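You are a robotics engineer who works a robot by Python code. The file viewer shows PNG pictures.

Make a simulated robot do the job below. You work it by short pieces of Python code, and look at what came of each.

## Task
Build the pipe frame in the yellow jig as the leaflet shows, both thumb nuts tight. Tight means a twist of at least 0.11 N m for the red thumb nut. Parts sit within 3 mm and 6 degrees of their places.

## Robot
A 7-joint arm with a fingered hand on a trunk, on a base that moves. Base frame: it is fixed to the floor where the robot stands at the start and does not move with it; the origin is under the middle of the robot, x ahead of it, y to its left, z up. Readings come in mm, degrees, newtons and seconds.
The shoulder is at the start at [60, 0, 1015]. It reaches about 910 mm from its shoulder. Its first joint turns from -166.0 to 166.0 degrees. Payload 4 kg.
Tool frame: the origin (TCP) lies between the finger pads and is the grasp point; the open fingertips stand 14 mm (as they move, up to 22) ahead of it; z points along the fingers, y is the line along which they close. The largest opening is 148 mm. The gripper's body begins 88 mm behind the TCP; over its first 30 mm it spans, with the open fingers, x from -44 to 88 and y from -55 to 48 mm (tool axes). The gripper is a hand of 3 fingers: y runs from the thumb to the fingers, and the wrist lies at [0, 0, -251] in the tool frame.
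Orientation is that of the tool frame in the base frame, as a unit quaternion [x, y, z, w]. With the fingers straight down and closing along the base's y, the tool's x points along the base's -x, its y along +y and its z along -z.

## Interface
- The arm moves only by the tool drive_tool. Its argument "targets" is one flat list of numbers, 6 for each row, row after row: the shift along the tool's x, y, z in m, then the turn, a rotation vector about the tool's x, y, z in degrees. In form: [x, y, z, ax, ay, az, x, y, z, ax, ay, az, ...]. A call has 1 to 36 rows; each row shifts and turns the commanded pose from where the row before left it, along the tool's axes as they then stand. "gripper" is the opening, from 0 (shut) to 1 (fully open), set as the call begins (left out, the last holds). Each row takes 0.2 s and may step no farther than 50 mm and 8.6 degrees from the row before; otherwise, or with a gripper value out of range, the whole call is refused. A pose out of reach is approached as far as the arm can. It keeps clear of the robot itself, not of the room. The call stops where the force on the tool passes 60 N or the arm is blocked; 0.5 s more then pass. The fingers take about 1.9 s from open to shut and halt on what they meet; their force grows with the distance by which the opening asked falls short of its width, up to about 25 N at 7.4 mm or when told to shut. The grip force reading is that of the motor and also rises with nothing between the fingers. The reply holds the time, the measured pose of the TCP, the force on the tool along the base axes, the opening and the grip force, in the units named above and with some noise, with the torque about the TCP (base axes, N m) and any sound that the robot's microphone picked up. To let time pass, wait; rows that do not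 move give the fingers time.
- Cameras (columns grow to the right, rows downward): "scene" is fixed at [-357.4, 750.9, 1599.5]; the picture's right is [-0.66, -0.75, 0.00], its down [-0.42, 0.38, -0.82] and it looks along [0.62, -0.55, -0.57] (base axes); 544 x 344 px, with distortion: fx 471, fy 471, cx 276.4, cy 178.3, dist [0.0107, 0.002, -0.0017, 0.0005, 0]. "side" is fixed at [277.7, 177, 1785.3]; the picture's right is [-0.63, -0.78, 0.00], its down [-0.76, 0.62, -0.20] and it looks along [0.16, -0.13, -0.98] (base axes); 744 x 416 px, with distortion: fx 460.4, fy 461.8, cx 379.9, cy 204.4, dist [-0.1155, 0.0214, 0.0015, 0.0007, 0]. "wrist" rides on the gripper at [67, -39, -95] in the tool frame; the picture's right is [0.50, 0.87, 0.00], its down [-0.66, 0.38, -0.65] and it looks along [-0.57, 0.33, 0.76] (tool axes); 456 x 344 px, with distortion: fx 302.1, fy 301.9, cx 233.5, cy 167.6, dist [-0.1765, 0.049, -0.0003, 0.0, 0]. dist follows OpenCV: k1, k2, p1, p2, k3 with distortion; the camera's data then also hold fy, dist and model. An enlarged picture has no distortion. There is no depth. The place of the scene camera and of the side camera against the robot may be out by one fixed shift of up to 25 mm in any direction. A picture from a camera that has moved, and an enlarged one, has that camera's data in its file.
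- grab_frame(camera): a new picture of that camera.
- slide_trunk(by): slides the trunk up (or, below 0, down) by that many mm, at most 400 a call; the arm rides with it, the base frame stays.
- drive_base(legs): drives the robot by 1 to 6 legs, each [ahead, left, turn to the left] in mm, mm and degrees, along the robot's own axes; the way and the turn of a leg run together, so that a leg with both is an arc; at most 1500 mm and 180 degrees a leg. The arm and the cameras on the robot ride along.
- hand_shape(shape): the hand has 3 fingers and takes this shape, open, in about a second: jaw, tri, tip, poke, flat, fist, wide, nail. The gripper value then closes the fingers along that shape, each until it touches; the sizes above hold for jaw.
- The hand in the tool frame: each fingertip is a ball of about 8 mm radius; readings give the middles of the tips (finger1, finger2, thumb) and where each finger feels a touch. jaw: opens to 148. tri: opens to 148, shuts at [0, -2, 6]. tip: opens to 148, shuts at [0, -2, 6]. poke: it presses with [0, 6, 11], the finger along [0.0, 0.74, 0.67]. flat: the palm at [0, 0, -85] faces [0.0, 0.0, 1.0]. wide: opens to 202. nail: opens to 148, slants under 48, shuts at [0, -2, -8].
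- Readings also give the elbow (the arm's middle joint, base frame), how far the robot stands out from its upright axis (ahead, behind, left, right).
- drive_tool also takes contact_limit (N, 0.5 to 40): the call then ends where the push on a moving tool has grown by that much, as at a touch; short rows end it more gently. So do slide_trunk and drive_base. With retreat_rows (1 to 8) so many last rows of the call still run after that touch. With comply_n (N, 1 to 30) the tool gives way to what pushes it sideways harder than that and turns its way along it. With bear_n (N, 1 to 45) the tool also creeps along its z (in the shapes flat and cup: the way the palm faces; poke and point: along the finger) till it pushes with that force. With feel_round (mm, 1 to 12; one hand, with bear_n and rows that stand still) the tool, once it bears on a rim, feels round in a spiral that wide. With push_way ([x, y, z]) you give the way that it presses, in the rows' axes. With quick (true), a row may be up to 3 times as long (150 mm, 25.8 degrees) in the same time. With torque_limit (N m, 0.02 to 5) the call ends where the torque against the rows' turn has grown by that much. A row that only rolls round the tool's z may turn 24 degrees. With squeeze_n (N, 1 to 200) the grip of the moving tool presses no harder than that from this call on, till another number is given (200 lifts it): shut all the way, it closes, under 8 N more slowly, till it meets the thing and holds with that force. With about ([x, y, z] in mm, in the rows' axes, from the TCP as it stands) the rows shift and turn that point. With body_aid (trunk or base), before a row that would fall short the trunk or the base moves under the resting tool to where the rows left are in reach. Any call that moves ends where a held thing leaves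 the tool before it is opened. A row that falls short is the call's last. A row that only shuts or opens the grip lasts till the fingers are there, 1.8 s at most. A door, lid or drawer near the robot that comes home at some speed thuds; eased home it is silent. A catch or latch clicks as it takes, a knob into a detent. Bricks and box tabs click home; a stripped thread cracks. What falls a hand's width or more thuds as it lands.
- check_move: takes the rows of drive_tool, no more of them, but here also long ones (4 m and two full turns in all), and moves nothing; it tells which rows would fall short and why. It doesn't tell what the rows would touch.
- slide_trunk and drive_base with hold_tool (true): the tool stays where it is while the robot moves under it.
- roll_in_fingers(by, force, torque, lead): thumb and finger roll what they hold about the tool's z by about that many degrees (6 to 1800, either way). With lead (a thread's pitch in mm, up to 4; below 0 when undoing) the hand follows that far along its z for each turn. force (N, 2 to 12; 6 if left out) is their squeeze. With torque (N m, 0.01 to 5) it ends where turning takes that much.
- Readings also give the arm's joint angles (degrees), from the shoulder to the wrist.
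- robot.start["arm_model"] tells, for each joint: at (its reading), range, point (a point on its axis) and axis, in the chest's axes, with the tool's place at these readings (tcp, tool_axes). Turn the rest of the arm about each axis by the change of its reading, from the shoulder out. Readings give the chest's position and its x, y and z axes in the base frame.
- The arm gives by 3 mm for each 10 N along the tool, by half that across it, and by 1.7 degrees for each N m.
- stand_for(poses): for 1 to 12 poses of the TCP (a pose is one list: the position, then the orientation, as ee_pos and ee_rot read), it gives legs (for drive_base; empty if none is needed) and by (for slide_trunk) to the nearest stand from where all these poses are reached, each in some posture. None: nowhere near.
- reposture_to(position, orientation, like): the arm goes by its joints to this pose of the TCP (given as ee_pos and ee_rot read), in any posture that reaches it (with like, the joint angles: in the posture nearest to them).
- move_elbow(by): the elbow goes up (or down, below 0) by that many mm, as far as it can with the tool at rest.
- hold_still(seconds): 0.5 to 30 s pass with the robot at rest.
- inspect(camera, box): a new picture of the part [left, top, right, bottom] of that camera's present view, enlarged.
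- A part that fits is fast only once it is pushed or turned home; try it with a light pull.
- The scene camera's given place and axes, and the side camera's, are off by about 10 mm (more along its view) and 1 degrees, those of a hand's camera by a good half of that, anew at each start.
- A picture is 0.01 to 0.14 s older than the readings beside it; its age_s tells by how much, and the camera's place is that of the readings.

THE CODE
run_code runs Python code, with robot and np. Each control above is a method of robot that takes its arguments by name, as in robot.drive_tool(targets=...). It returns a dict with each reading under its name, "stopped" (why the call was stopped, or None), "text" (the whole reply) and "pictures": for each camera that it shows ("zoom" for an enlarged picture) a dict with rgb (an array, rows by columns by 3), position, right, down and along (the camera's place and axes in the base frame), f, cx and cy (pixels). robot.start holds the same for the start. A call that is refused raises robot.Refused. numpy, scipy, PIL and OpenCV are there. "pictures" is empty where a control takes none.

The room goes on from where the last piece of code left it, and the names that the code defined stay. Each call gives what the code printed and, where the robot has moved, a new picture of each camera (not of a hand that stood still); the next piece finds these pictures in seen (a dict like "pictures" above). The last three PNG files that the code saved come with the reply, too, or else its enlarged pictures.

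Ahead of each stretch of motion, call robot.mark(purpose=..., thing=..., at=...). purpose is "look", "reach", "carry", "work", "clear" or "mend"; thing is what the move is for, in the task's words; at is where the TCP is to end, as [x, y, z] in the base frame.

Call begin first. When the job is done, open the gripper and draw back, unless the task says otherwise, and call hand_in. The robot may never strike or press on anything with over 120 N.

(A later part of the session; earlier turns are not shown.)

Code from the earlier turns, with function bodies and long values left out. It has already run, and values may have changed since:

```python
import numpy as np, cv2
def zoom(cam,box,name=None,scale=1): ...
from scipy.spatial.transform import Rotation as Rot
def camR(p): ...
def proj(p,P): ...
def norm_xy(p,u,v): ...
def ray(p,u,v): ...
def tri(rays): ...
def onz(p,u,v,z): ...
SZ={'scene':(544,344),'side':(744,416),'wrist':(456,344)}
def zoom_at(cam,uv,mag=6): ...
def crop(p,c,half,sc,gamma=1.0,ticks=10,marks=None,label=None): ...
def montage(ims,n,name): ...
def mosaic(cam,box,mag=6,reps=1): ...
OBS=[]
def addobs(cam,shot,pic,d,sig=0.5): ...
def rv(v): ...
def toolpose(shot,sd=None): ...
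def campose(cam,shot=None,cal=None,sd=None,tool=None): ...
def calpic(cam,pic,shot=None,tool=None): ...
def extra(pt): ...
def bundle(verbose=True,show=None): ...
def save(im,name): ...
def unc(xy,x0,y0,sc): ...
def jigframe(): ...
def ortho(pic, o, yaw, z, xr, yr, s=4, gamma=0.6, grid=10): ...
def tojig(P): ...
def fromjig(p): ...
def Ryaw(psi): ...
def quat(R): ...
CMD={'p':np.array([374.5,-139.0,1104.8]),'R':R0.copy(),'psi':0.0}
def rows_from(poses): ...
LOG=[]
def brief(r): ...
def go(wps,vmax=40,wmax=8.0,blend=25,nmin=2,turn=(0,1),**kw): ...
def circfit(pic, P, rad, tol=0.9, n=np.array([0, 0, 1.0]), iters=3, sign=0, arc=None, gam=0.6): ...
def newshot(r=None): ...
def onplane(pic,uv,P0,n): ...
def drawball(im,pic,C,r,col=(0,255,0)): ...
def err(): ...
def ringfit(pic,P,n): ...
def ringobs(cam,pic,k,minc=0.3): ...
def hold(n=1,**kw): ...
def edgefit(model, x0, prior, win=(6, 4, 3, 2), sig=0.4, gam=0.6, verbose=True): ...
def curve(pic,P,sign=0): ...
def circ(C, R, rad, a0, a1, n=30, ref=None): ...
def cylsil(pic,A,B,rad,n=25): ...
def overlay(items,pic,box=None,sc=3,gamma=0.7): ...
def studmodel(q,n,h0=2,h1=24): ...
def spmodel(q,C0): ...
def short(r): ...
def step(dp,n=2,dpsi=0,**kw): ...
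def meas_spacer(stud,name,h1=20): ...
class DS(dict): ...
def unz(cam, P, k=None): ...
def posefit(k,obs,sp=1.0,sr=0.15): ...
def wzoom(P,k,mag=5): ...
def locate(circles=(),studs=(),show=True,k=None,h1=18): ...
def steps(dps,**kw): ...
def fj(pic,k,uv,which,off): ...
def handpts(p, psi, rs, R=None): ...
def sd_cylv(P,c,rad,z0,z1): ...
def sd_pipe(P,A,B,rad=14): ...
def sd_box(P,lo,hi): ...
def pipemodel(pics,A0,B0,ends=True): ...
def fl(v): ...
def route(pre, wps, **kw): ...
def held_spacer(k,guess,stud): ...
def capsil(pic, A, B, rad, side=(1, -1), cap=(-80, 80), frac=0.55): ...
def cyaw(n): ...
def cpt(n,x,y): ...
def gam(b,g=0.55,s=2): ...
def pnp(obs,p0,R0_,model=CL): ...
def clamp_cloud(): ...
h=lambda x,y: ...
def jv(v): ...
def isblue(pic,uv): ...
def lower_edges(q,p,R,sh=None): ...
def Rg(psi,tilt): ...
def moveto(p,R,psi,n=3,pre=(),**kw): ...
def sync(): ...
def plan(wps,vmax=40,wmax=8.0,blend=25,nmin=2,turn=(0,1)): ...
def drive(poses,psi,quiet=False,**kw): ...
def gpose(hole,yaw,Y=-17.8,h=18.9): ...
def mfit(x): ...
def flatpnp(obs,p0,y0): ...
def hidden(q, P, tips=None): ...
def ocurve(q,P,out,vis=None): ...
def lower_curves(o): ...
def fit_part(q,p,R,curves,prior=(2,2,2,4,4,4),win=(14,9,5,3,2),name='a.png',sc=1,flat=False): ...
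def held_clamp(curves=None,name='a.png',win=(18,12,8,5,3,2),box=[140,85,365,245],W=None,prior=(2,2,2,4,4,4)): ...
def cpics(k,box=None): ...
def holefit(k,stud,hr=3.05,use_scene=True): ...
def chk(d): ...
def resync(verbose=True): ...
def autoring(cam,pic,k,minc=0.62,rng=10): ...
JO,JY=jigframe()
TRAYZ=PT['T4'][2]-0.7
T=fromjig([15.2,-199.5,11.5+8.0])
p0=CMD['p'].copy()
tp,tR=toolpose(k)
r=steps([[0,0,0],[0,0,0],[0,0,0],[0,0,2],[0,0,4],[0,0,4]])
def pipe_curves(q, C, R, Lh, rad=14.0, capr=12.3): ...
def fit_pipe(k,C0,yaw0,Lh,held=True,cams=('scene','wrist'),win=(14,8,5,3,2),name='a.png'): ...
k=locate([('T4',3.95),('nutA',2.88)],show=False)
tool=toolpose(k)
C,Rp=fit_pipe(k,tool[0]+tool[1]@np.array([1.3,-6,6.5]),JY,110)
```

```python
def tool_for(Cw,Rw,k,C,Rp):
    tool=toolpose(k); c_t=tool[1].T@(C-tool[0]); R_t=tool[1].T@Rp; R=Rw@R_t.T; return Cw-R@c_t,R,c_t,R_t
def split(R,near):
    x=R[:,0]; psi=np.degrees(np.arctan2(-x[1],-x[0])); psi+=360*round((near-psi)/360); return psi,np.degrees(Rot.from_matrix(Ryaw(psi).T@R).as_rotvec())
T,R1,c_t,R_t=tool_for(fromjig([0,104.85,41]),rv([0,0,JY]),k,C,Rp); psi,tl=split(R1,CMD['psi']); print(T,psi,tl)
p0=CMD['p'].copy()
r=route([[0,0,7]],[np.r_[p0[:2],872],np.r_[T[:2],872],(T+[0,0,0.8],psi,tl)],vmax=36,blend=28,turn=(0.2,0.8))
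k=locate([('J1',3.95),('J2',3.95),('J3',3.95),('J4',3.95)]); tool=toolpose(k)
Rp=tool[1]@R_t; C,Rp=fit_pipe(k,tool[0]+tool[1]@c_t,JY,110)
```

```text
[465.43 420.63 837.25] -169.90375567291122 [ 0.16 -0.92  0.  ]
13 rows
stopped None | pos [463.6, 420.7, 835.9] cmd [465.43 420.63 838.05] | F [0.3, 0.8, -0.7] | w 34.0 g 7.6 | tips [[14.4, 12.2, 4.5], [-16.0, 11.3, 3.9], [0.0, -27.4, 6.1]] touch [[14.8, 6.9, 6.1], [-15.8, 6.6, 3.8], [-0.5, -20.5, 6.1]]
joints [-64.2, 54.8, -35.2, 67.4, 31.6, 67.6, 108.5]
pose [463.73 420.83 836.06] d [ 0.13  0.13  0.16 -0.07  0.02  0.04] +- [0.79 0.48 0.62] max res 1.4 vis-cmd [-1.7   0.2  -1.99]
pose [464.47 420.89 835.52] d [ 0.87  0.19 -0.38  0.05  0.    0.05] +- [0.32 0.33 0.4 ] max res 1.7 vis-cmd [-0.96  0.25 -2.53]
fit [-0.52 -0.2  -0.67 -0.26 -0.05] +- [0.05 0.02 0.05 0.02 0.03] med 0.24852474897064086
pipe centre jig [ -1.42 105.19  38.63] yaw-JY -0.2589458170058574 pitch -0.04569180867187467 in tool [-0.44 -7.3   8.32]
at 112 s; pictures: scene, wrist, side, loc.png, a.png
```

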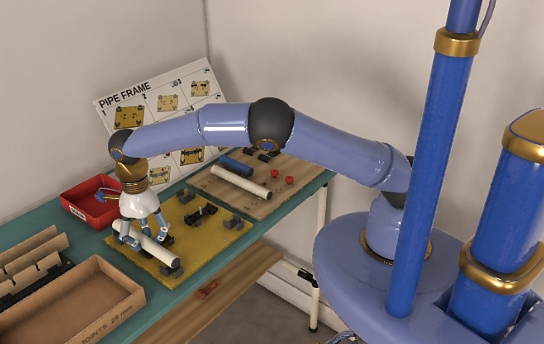

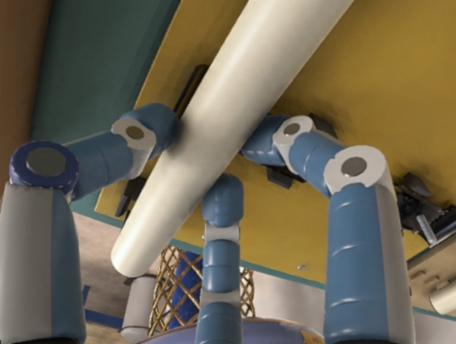

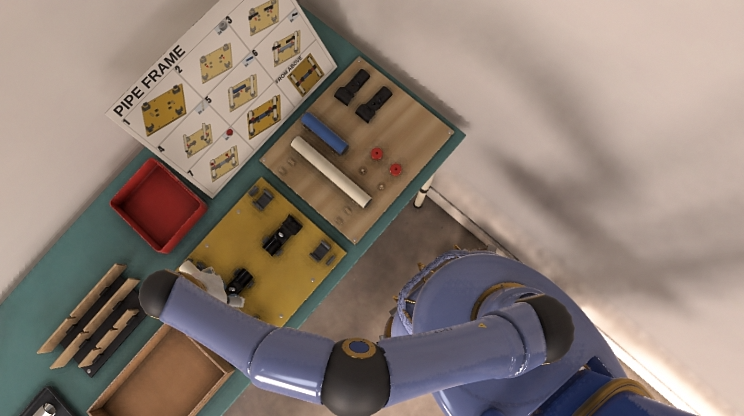

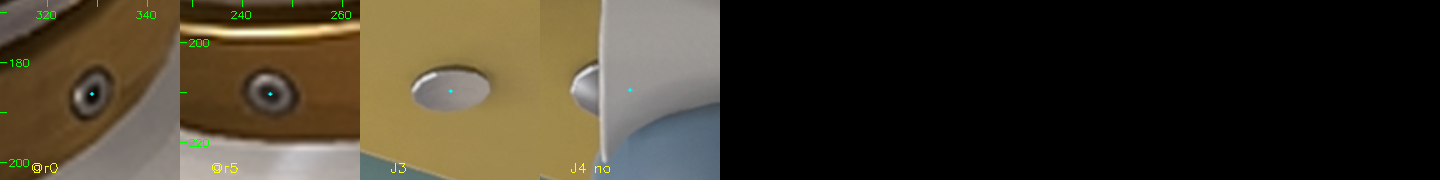

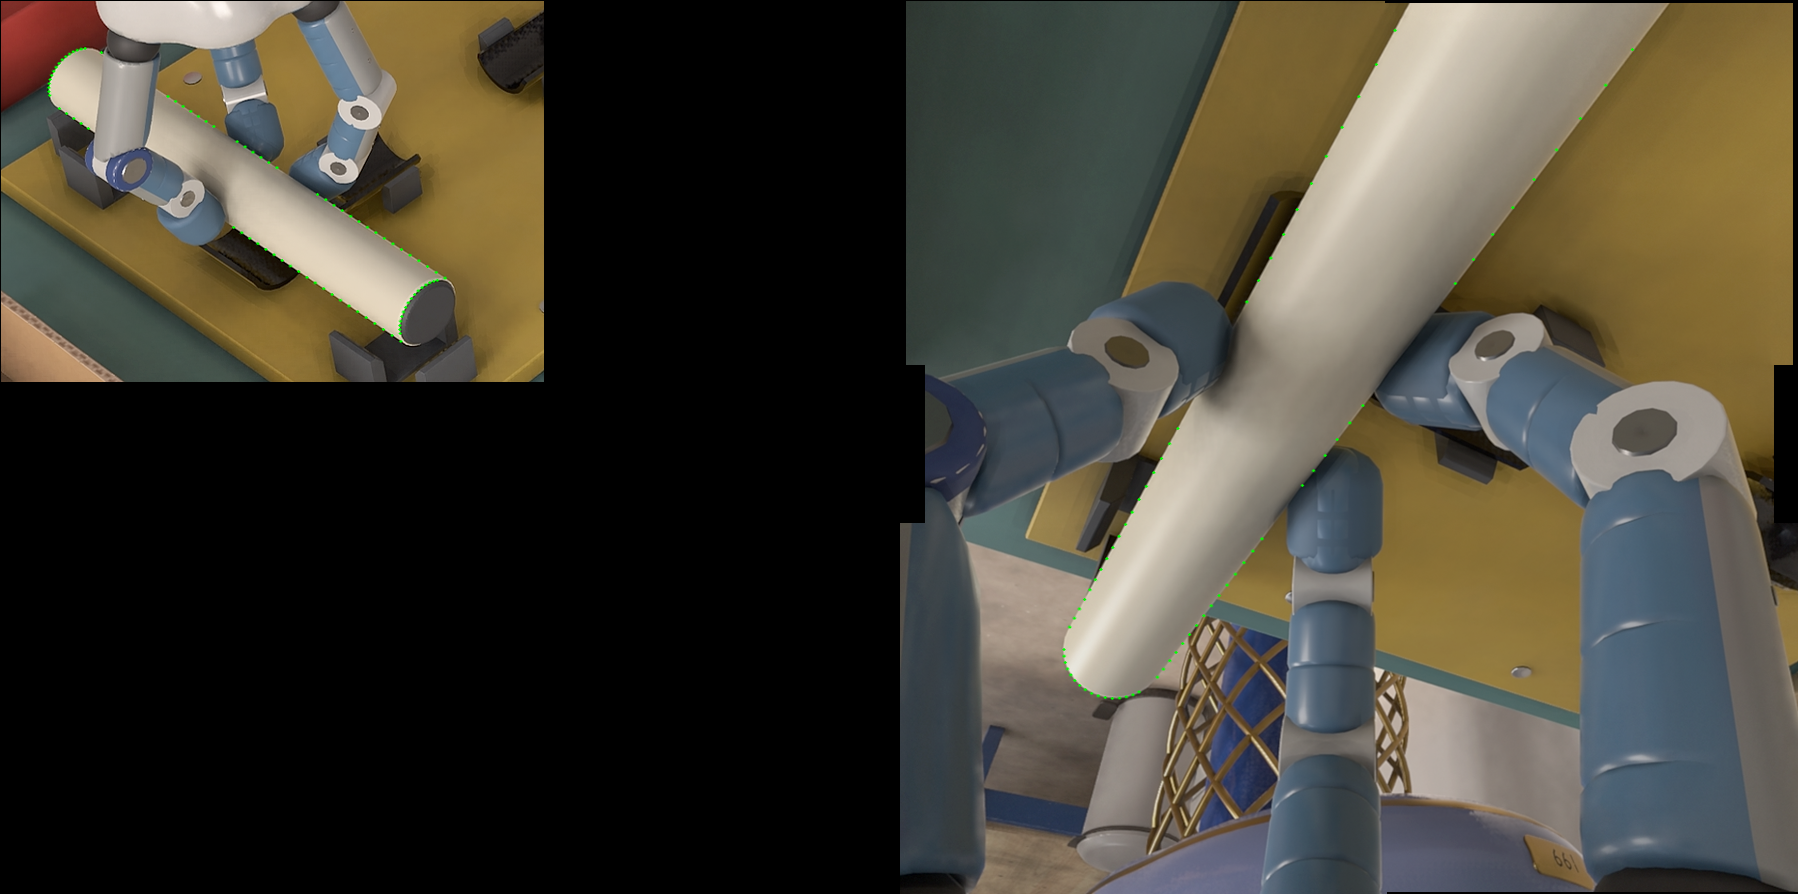

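```python
robot.mark(purpose="carry",thing="first white pipe",at=list(CMD['p']+jv([1.2,-0.3,-22.3])))
r=steps([jv([1.2,-0.3,-3]),[0,0,-4],[0,0,-4],[0,0,-4],[0,0,-3],[0,0,-2],[0,0,-1.5],[0,0,-1.5]],contact_limit=3)
print(r['text'])
```

```text
stopped None | pos [465.4, 422.7, 816.4] cmd [466.66 420.55 815.05] | F [-0.2, -0.2, 1.0] | w 34.2 g 8.0 | tips [[14.4, 12.2, 4.5], [-16.0, 11.3, 3.9], [0.0, -27.4, 6.1]] touch [[14.5, 8.1, 6.4], [-15.9, 5.6, 3.8], [0.6, -22.0, 6.3]]
t: 113.8
ee_pos: [465.4, 422.7, 816.4]
ee_rot: [0.996, 0.087, -0.007, -0.003]
force: [-0.2, -0.2, 1.0]
ft_torque: [-0.01, -0.02, 0.0]
width: 34.2
grasp_force: 8.0
shape: tip
fingertips: [[14.4, 12.2, 4.5], [-16.0, 11.3, 3.9], [0.0, -27.4, 6.1]]
touch: [[14.5, 8.1, 6.4], [-15.9, 5.6, 3.8], [0.6, -22.0, 6.3]]
joint angles: [-63.8, 56.5, -34.4, 67.6, 32.1, 65.5, 108.1]
elbow: [209.7, 259.9, 1175.6]
joints allow a turn about the tool's z of: [70.0, -320.0]
trunk travel left (down, up): [-450.0, 140.0]
robot x, y, heading: [1.9, 1.6, -0.1]
stands out: [554.0, 350.0, 494.0, 315.0]
chest position: [-0.4, -0.1, 1015.2]
chest axes: [[1.0, 0.0, -0.0001], [0.0, 1.0, -0.0002], [0.0001, 0.0002, 1.0]]
at 114 s; pictures: scene, wrist, side
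```

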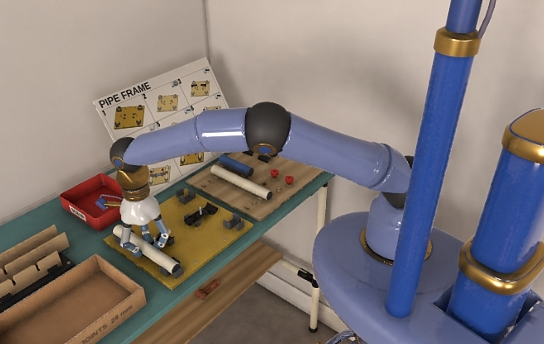

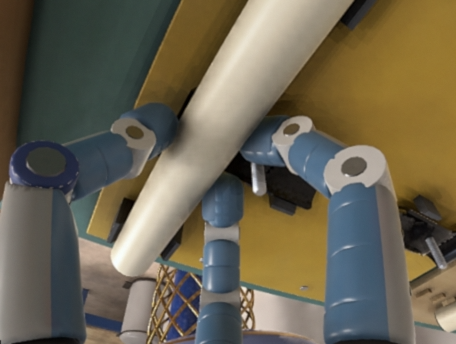

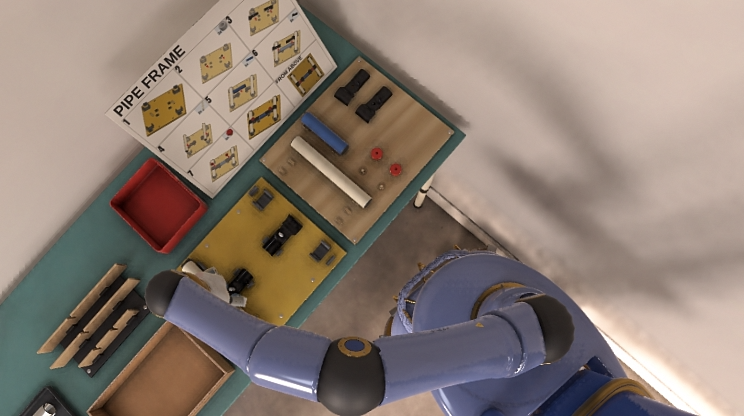

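```python
print([ (l['force'], l.get('mean force')) for l in LOG[-4:]])
k=locate(circles=[],studs=['sLt','sRt'])
C,Rp=fit_pipe(k,fromjig([0,104.85,16.4]),JY,110)
```

```text
[([2.2, -2.8, 0.4], [0.41, -0.81, 0.13]), ([0.3, 0.6, -1.1], None), ([0.3, 0.8, -0.7], None), ([-0.2, -0.2, 1.0], None)]
pose [464.99 421.93 816.29] d [-0.41 -0.77 -0.11 -0.01 -0.01  0.05] +- [0.81 0.48 0.64] max res 1.2 vis-cmd [-1.68  1.38  1.23]
pose [465.54 421.64 816.03] d [ 0.14 -1.06 -0.37 -0.07 -0.06  0.12] +- [0.38 0.4  0.36] max res 1.3 vis-cmd [-1.13  1.1   0.98]
fit [-0.31  1.03  2.42 -0.11 -0.29] +- [0.05 0.02 0.04 0.01 0.03] med 0.19210105216686862
pipe centre jig [ -0.13 105.92  18.82] yaw-JY -0.11147147644598121 pitch -0.28887591728429207 in tool [-0.32 -7.47  8.63]
at 114 s; pictures: loc.png, a.png
```

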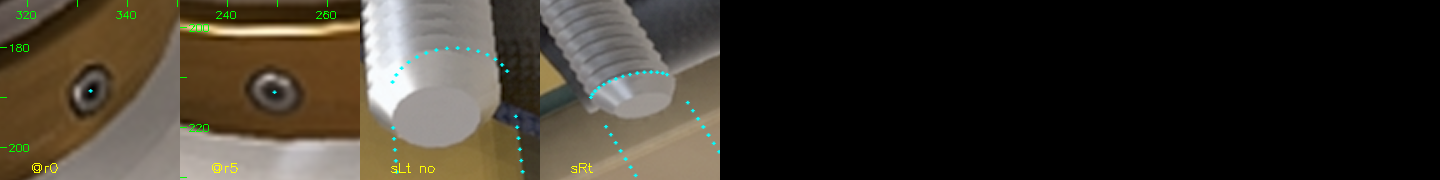

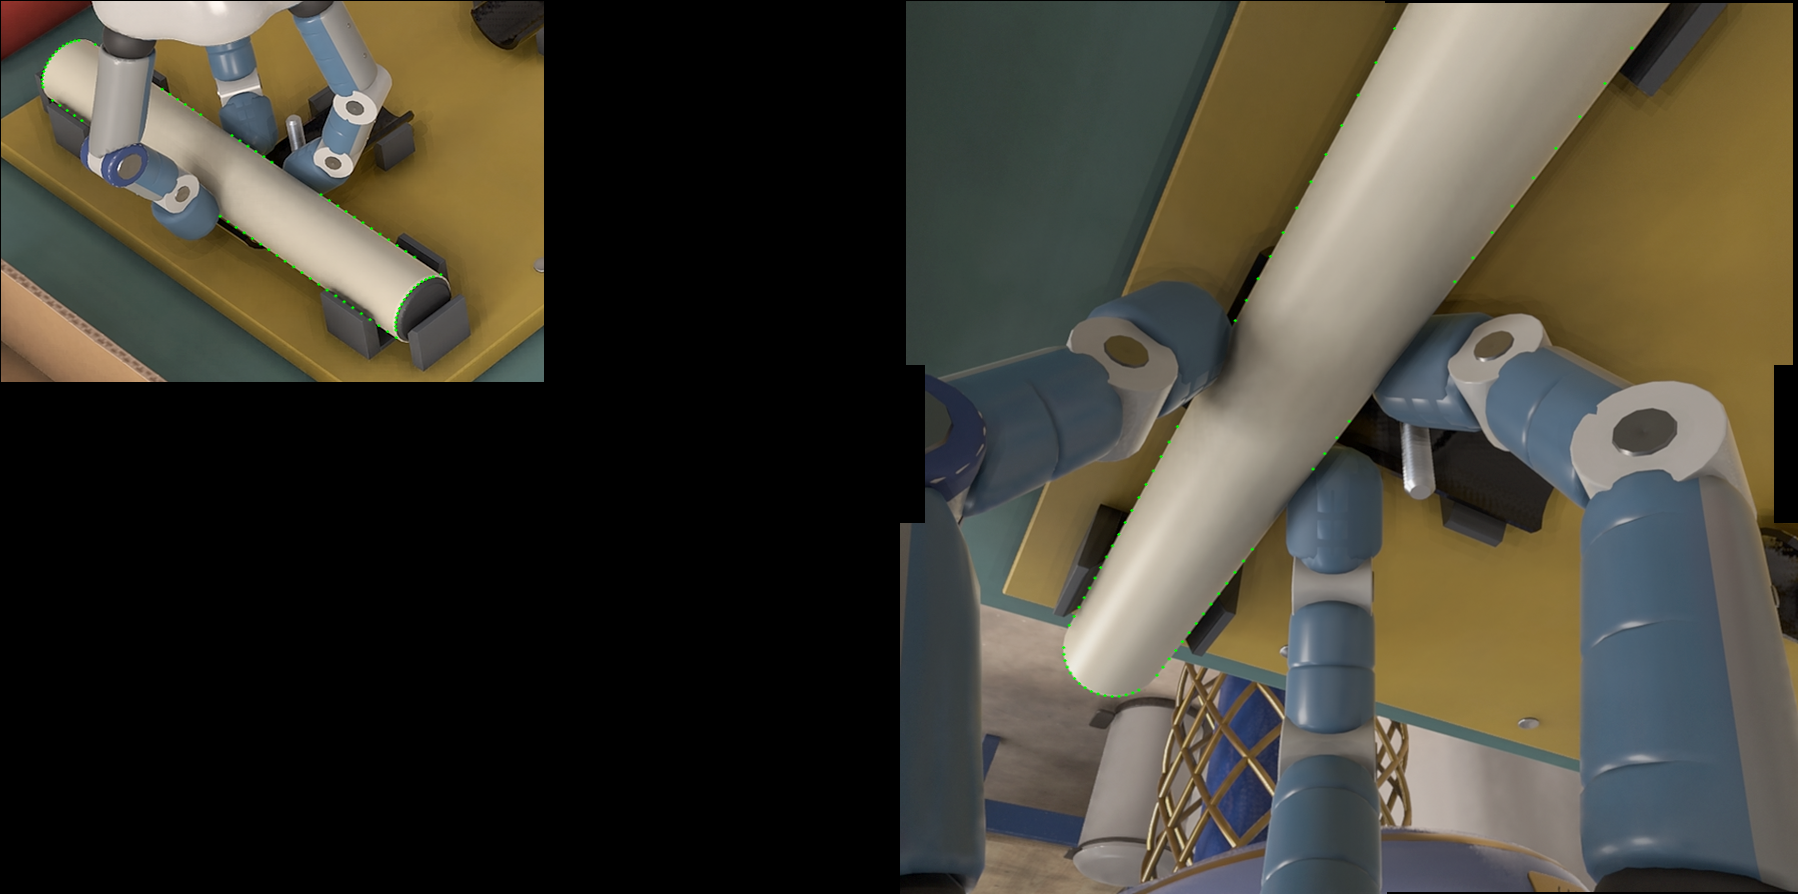

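```python
r=steps([jv([0,-1.0,-0.5]),[0,0,-1],[0,0,-1],[0,0,0],[0,0,0]],contact_limit=3)
k=locate(circles=[],studs=['sRt'],show=False)
C,Rp=fit_pipe(k,fromjig([0,105,17]),JY,110)
```

```text
stopped stopped in row 4: the force on the tool changed by as much as was asked; the commanded pose now lies on the row's line, as far along as the tool got | pos [466.9, 420.9, 815.1] cmd [466.9 420.9 815.1] | F [-0.9, -0.2, -0.2] | w 34.6 g 8.2 | tips [[13.8, 12.0, 2.7], [-15.5, 11.9, 3.0], [0.0, -27.4, 6.1]] touch [[14.3, 7.4, 6.0], [-16.3, 6.8, 4.1], [-0.5, -21.5, 5.9]]
   > stopped in row 4: the force on the tool changed by as much as was asked; the commanded pose now lies on the row's line, as far along as the tool got
pose [466.84 420.6  815.2 ] d [-0.06 -0.3   0.1  -0.04  0.01  0.04] +- [0.79 0.47 0.63] max res 1.3 vis-cmd [-0.06 -0.3   0.1 ]
pose [466.84 420.6  815.2 ] d [-0.06 -0.3   0.1  -0.04  0.01  0.04] +- [0.79 0.47 0.63] max res 1.3 vis-cmd [-0.06 -0.3   0.1 ]
fit [ 0.67 -0.29  1.38 -0.45 -0.5 ] +- [0.05 0.02 0.05 0.02 0.03] med 0.23611425726239932
pipe centre jig [  0.61 104.6   18.38] yaw-JY -0.4475662880252589 pitch -0.5035904818128021 in tool [-0.69 -7.4   8.25]
at 115 s; pictures: scene, wrist, side, a.png
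```

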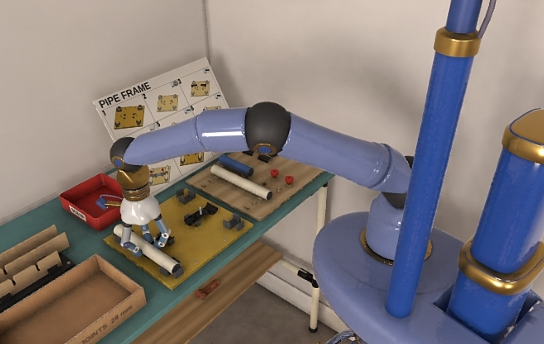

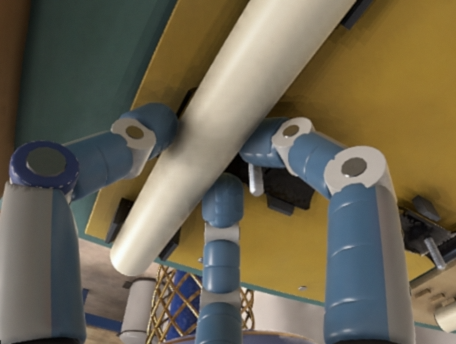

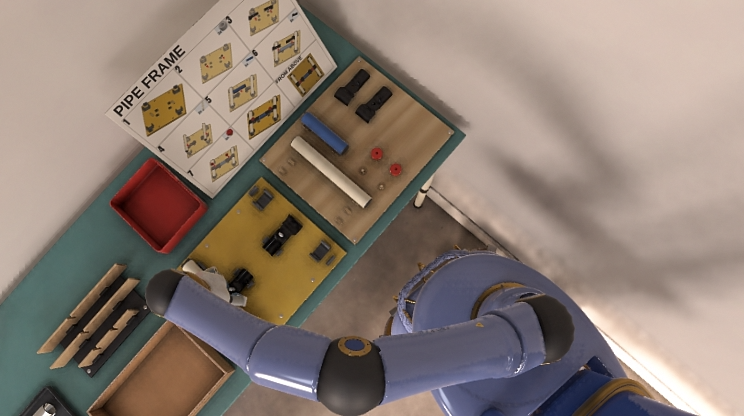

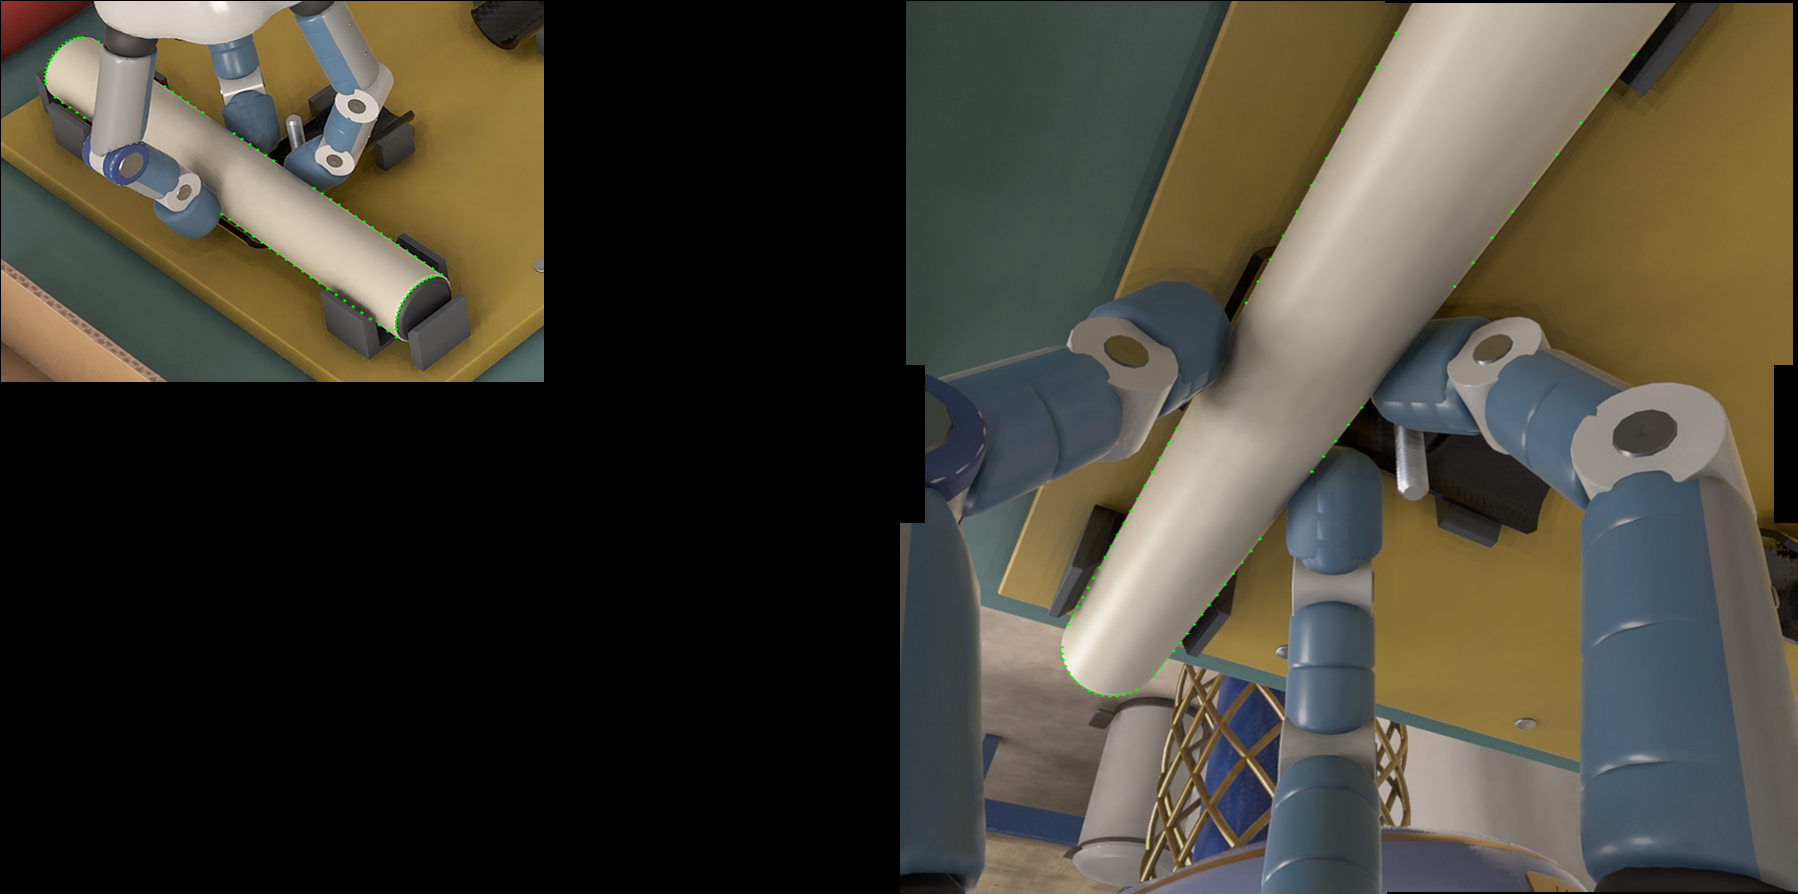

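```python
P2c=fromjig([15.2,-248.4,0]); P2c[2]=TRAYZ+11.5+2.36   # check height convention
print('jig z of tray',TRAYZ-JO[2])
for nme in ('Cp1','PIPE','PIPES','W2','BL'):
    if nme in globals(): print(nme,globals()[nme])
zax=JO[2]+11.5
A2,B2=fromjig([-94.8,-248.4,11.5]),fromjig([125.2,-248.4,11.5]); Ab,Bb=fromjig([23.5,-305.25,11.5]),fromjig([147,-305.25,11.5])
for dx in (0,-3,-5):
  for op in (54,58):
    T=fromjig([15.2+dx,-248.4+7.8,11.5+8.3]); r_=8+op/2
    H=handpts(T,JY,[r_]*3)
    print(dx,op,'blue',[round(sd_pipe(h_,Ab,Bb).min()-8.5,1) for h_ in H],'white',[round(sd_pipe(h_,A2,B2).min()-8,1) for h_ in H])
```

```text
jig z of tray -2.3511469050822598
PIPE {'P1': (array([423.88, 115.59, 799.99]), array([638.54, 153.64, 800.03])), 'P2': (array([433.12,  63.49, 800.06]), array([647.78, 101.48, 800.01])), 'PB': (array([560.21,  28.33, 799.97]), array([679.36,  49.4 , 799.8 ]))}
W2 {'position': array([373.3,   2.5, 910.3]), 'right': array([-0.23,  0.97, -0.  ]), 'down': array([0.74, 0.17, 0.65]), 'along': array([ 0.63,  0.15, -0.76]), 'rgb': array([[[  0,   0,   0],
        [  0,   0,   0],
        [  0,   0,   0],
        ...,
        [  0,   0,   0],
        [  0,   0,   0],
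        [  0,   0,   0]],

       [[  0,   0,   0],
        [  0,   0,   0],
        [  0,   0,   0],
        ...,
        [  0,   0,   0],
        [  0,   0,   0],
        [  0,   0,   0]],

       [[  0,   0,   0],
        [  0,   0,   0],
        [  0,   0,   0],
        ...,
        [  0,   0,   0],
        [  0,   0,   0],
        [  0,   0,   0]],

       ...,

       [[  0,   0,   0],
        [ 56,  78,  98],
        [ 57,  80,  99],
        ...,
        [  0,   0,   0],
        [  0,   0,   0],
        [  0,   0,   0]],

       [[  0,   0,   0],
        [ 58,  79,  99],
        [ 58,  80, 100],
        ...,
        [  0,   0,   0],
        [  0,   0,   0],
        [  0,   0,   0]],

       [[  0,   0,   0],
        [ 59,  79,  99],
        [ 58,  79, 100],
        ...,
        [  0,   0,   0],
        [  0,   0,   0],
        [  0,   0,   0]]], shape=(918, 1276, 3), dtype=uint8), 'f': np.float64(1143.95), 'cx': np.float64(721.0), 'cy': np.float64(407.0)}
0 54 blue [np.float64(69.9), np.float64(59.7), np.float64(7.9)] white [np.float64(3.4), np.float64(3.4), np.float64(5.3)]
0 58 blue [np.float64(71.6), np.float64(60.7), np.float64(6.5)] white [np.float64(4.4), np.float64(4.4), np.float64(7.3)]
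-3 54 blue [np.float64(71.4), np.float64(59.7), np.float64(9.6)] white [np.float64(3.4), np.float64(3.4), np.float64(5.3)]
-3 58 blue [np.float64(73.1), np.float64(60.7), np.float64(8.4)] white [np.float64(4.4), np.float64(4.4), np.float64(7.3)]
-5 54 blue [np.float64(72.4), np.float64(59.7), np.float64(10.9)] white [np.float64(3.4), np.float64(3.4), np.float64(5.3)]
-5 58 blue [np.float64(74.2), np.float64(60.7), np.float64(9.8)] white [np.float64(4.4), np.float64(4.4), np.float64(7.3)]
at 115 s; pictures: none, as the robot has not moved
```

```python
robot.mark(purpose="clear",thing="first white pipe",at=list(CMD['p']+[0,0,40]))
r=steps([[0,0,0],[0,0,0.7],[0,0,1.3],[0,0,2],[0,0,6],[0,0,12],[0,0,16]],gripper=58/148)
G2=fromjig([14.7,-248.4+7.8,11.5+8.3])
robot.mark(purpose="reach",thing="second white pipe",at=list(G2))
p0=CMD['p'].copy()
r=route([],[np.r_[p0[:2],872],np.r_[G2[:2],872],(G2+[0,0,36],JY,0)],vmax=40,blend=22,turn=(0.04,0.93),wmax=8.3)
```

```text
stopped None | pos [466.4, 418.8, 851.9] cmd [466.9 420.9 853.1] | F [-0.3, 0.2, -0.3] | w 58.6 g 0.0 | tips [[32.1, 18.8, 6.3], [-33.0, 18.2, 6.1], [0.1, -37.2, 5.9]] touch None
25 rows
stopped None | pos [540.1, 90.0, 844.9] cmd [539.05  90.4  844.43] | F [-0.1, -0.4, 0.0] | w 58.6 g 0.1 | tips [[32.1, 18.8, 6.3], [-33.0, 18.2, 6.1], [0.1, -37.2, 5.9]] touch None
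joints [-11.7, 33.6, -1.4, 96.4, 1.1, 49.9, -90.4]
at 123 s; pictures: scene, wrist, side
```

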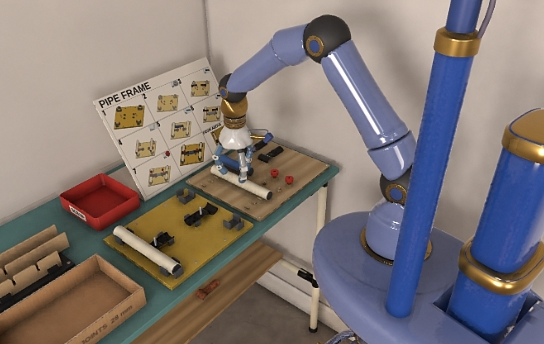

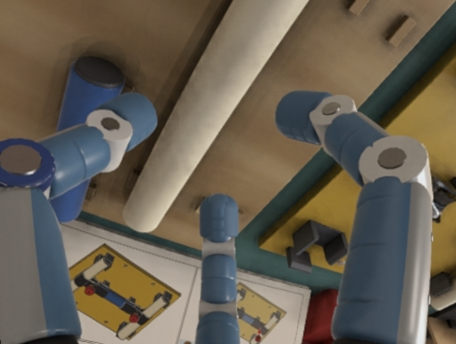

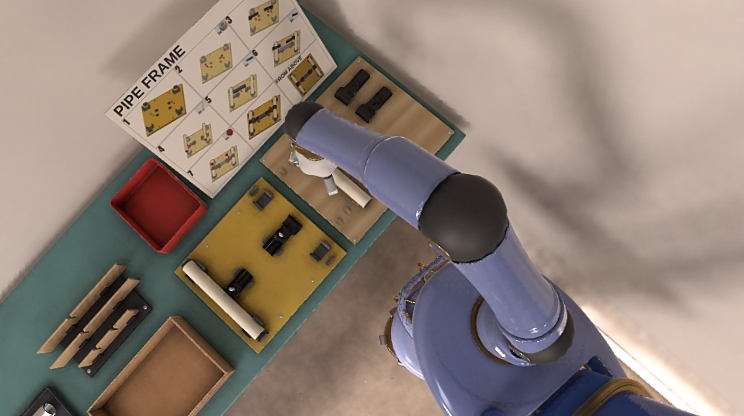

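```python
k=locate(circles=[],studs=[],show=False)
C1,Rp1=fit_pipe(k,fromjig([0,104.85,16.4]),JY,110,held=False,cams=('scene','side'),name='b.png',win=(8,5,3,2))
C,Rp=fit_pipe(k,fromjig([15.2,-248.4,11.5]),JY,110,held=True,win=(10,6,3,2))
```

```text
pose [540.54  90.62 844.91] d [ 0.44  0.62  0.01 -0.04  0.03 -0.01] +- [0.79 0.64 0.57] max res 0.6 vis-cmd [1.49 0.22 0.48]
pose [540.54  90.62 844.91] d [ 0.44  0.62  0.01 -0.04  0.03 -0.01] +- [0.79 0.64 0.57] max res 0.6 vis-cmd [1.49 0.22 0.48]
fit [ 0.25  0.45 -0.85  0.14  0.15] +- [0.06 0.02 0.04 0.01 0.03] med 0.16416176970360877
pipe centre jig [  0.32 105.25  15.55] yaw-JY 0.1446053260121971 pitch 0.15039855226902998 in tool [ 15.36 345.97  40.28]
fit [ 0.14 -0.29  0.19 -0.04 -0.07] +- [0.06 0.02 0.03 0.01 0.02] med 0.13424661306309119
pipe centre jig [  15.29 -248.71   11.69] yaw-JY -0.0362374306553761 pitch -0.06711208869407013 in tool [ 1.17 -8.01 44.59]
at 123 s; pictures: b.png, a.png
```

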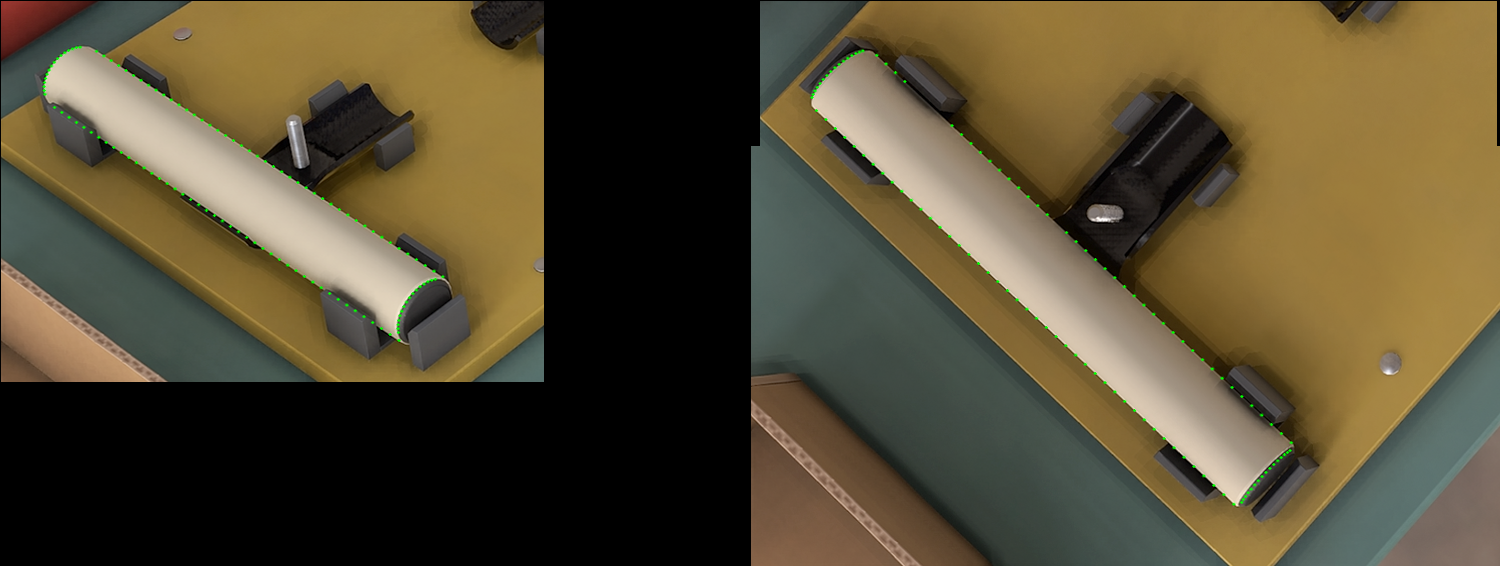

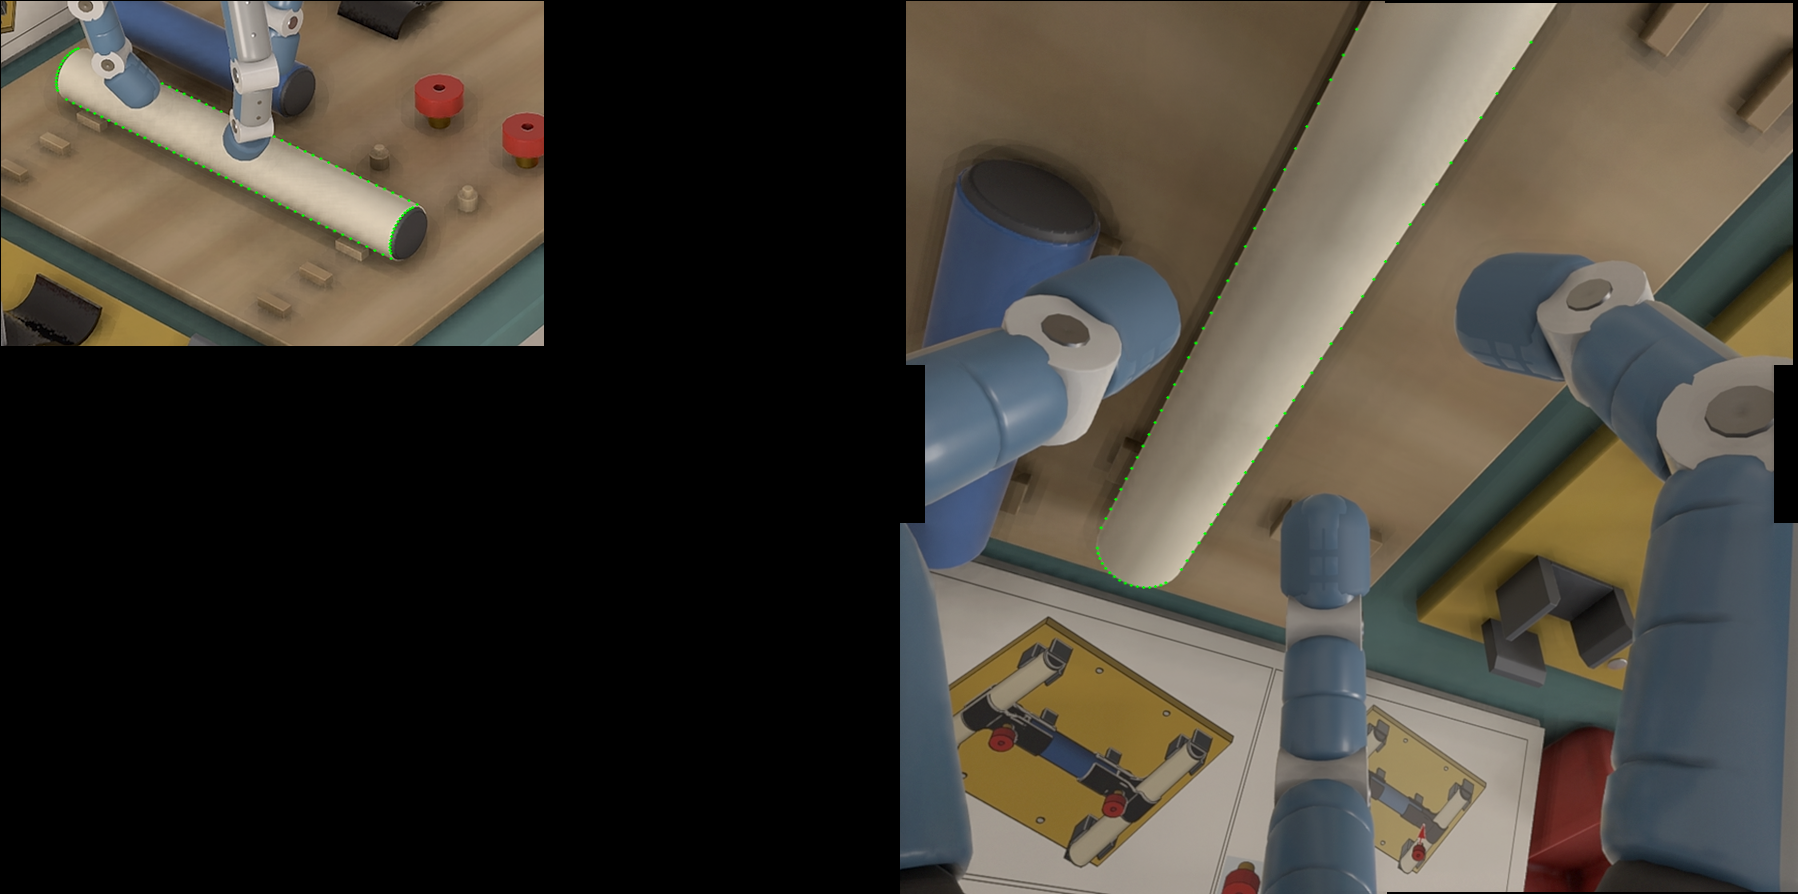

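```python
r=steps([jv([-0.6,0,-7]),jv([-0.5,0,-11]),[0,0,-9],[0,0,-5],[0,0,-2.3],[0,0,-1]])
r=hold(1,quiet=True,gripper=0,squeeze_n=7.9); short(r)
r=hold(3,quiet=True); short(r)
```

```text
stopped None | pos [540.7, 90.1, 808.2] cmd [537.97  90.21 809.13] | F [0.2, -0.2, 0.4] | w 58.6 g 0.1 | tips [[32.1, 18.8, 6.3], [-33.0, 18.2, 6.1], [0.1, -37.2, 5.9]] touch None
stopped None | pos [540.5, 90.2, 808.5] cmd [537.97  90.21 809.13] | F [0.1, -0.17, 0.09] | w 38.0 g 0.2 | tips [[20.5, 11.7, 5.4], [-22.8, 12.4, 6.3], [0.1, -28.8, 5.9]] touch [[20.9, 6.3, 7.4], None, [-0.1, -21.4, 7.4]]
stopped None | pos [540.6, 90.4, 807.7] cmd [537.97  90.21 809.13] | F [-0.23, 0.38, 0.43] | w 33.4 g 7.9 | tips [[8.6, 10.0, 3.4], [-15.6, 10.4, 2.7], [0.1, -28.8, 5.9]] touch [[9.4, 4.1, 6.2], [-14.5, 4.1, 3.9], [0.6, -22.5, 5.5]]
at 127 s; pictures: scene, wrist, side
```

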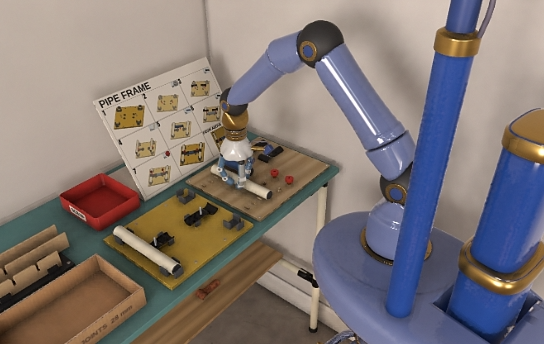

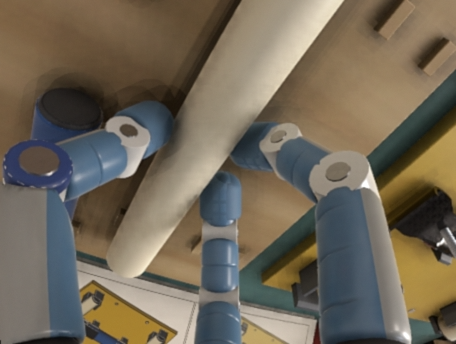

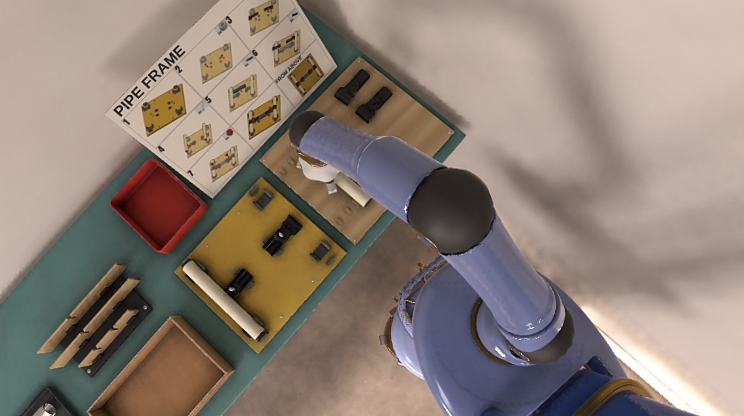

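```python
Tg=fromjig([-1.2,-104.85+8.7,16.4+8.5])
robot.mark(purpose="carry",thing="second white pipe",at=list(Tg))
p0=CMD['p'].copy()
r=route([[0,0,1.5],[0,0,4.5],[0,0,10]],[np.r_[p0[:2],852],np.r_[Tg[:2],852],(Tg+[0,0,23],JY,0)],vmax=28,blend=18)
k=locate(circles=[],studs=['sLt','sRt'])
C,Rp=fit_pipe(k,fromjig([0,-104.85,39.4]),JY,110)
```

```text
12 rows
stopped None | pos [497.9, 231.9, 834.0] cmd [498.11 229.84 836.53] | F [0.6, 0.4, -1.7] | w 31.4 g 7.5 | tips [[6.2, 9.9, 2.7], [-13.1, 9.5, 2.9], [0.1, -28.8, 5.9]] touch [[7.6, 3.4, 4.8], [-13.2, 3.2, 3.4], [0.1, -24.1, 6.9]]
joints [-26.5, 35.6, 1.7, 94.9, -1.0, 49.5, -71.6]
pose [497.69 231.61 833.94] d [-0.21 -0.29 -0.06  0.02 -0.01  0.  ] +- [0.78 0.57 0.59] max res 0.3 vis-cmd [-0.42  1.77 -2.59]
pose [497.81 231.93 834.03] d [-0.09  0.03  0.03  0.13 -0.08 -0.07] +- [0.38 0.21 0.4 ] max res 0.8 vis-cmd [-0.3   2.09 -2.49]
fit [-0.61  0.8  -2.79 -1.38  2.18] +- [0.09 0.02 0.04 0.02 0.03] med 0.2709662780422654
pipe centre jig [  -0.46 -103.96   36.61] yaw-JY -1.3805753176554934 pitch 2.1824306802507745 in tool [-0.7  -9.97  8.73]
at 130 s; pictures: scene, wrist, side, loc.png, a.png
```

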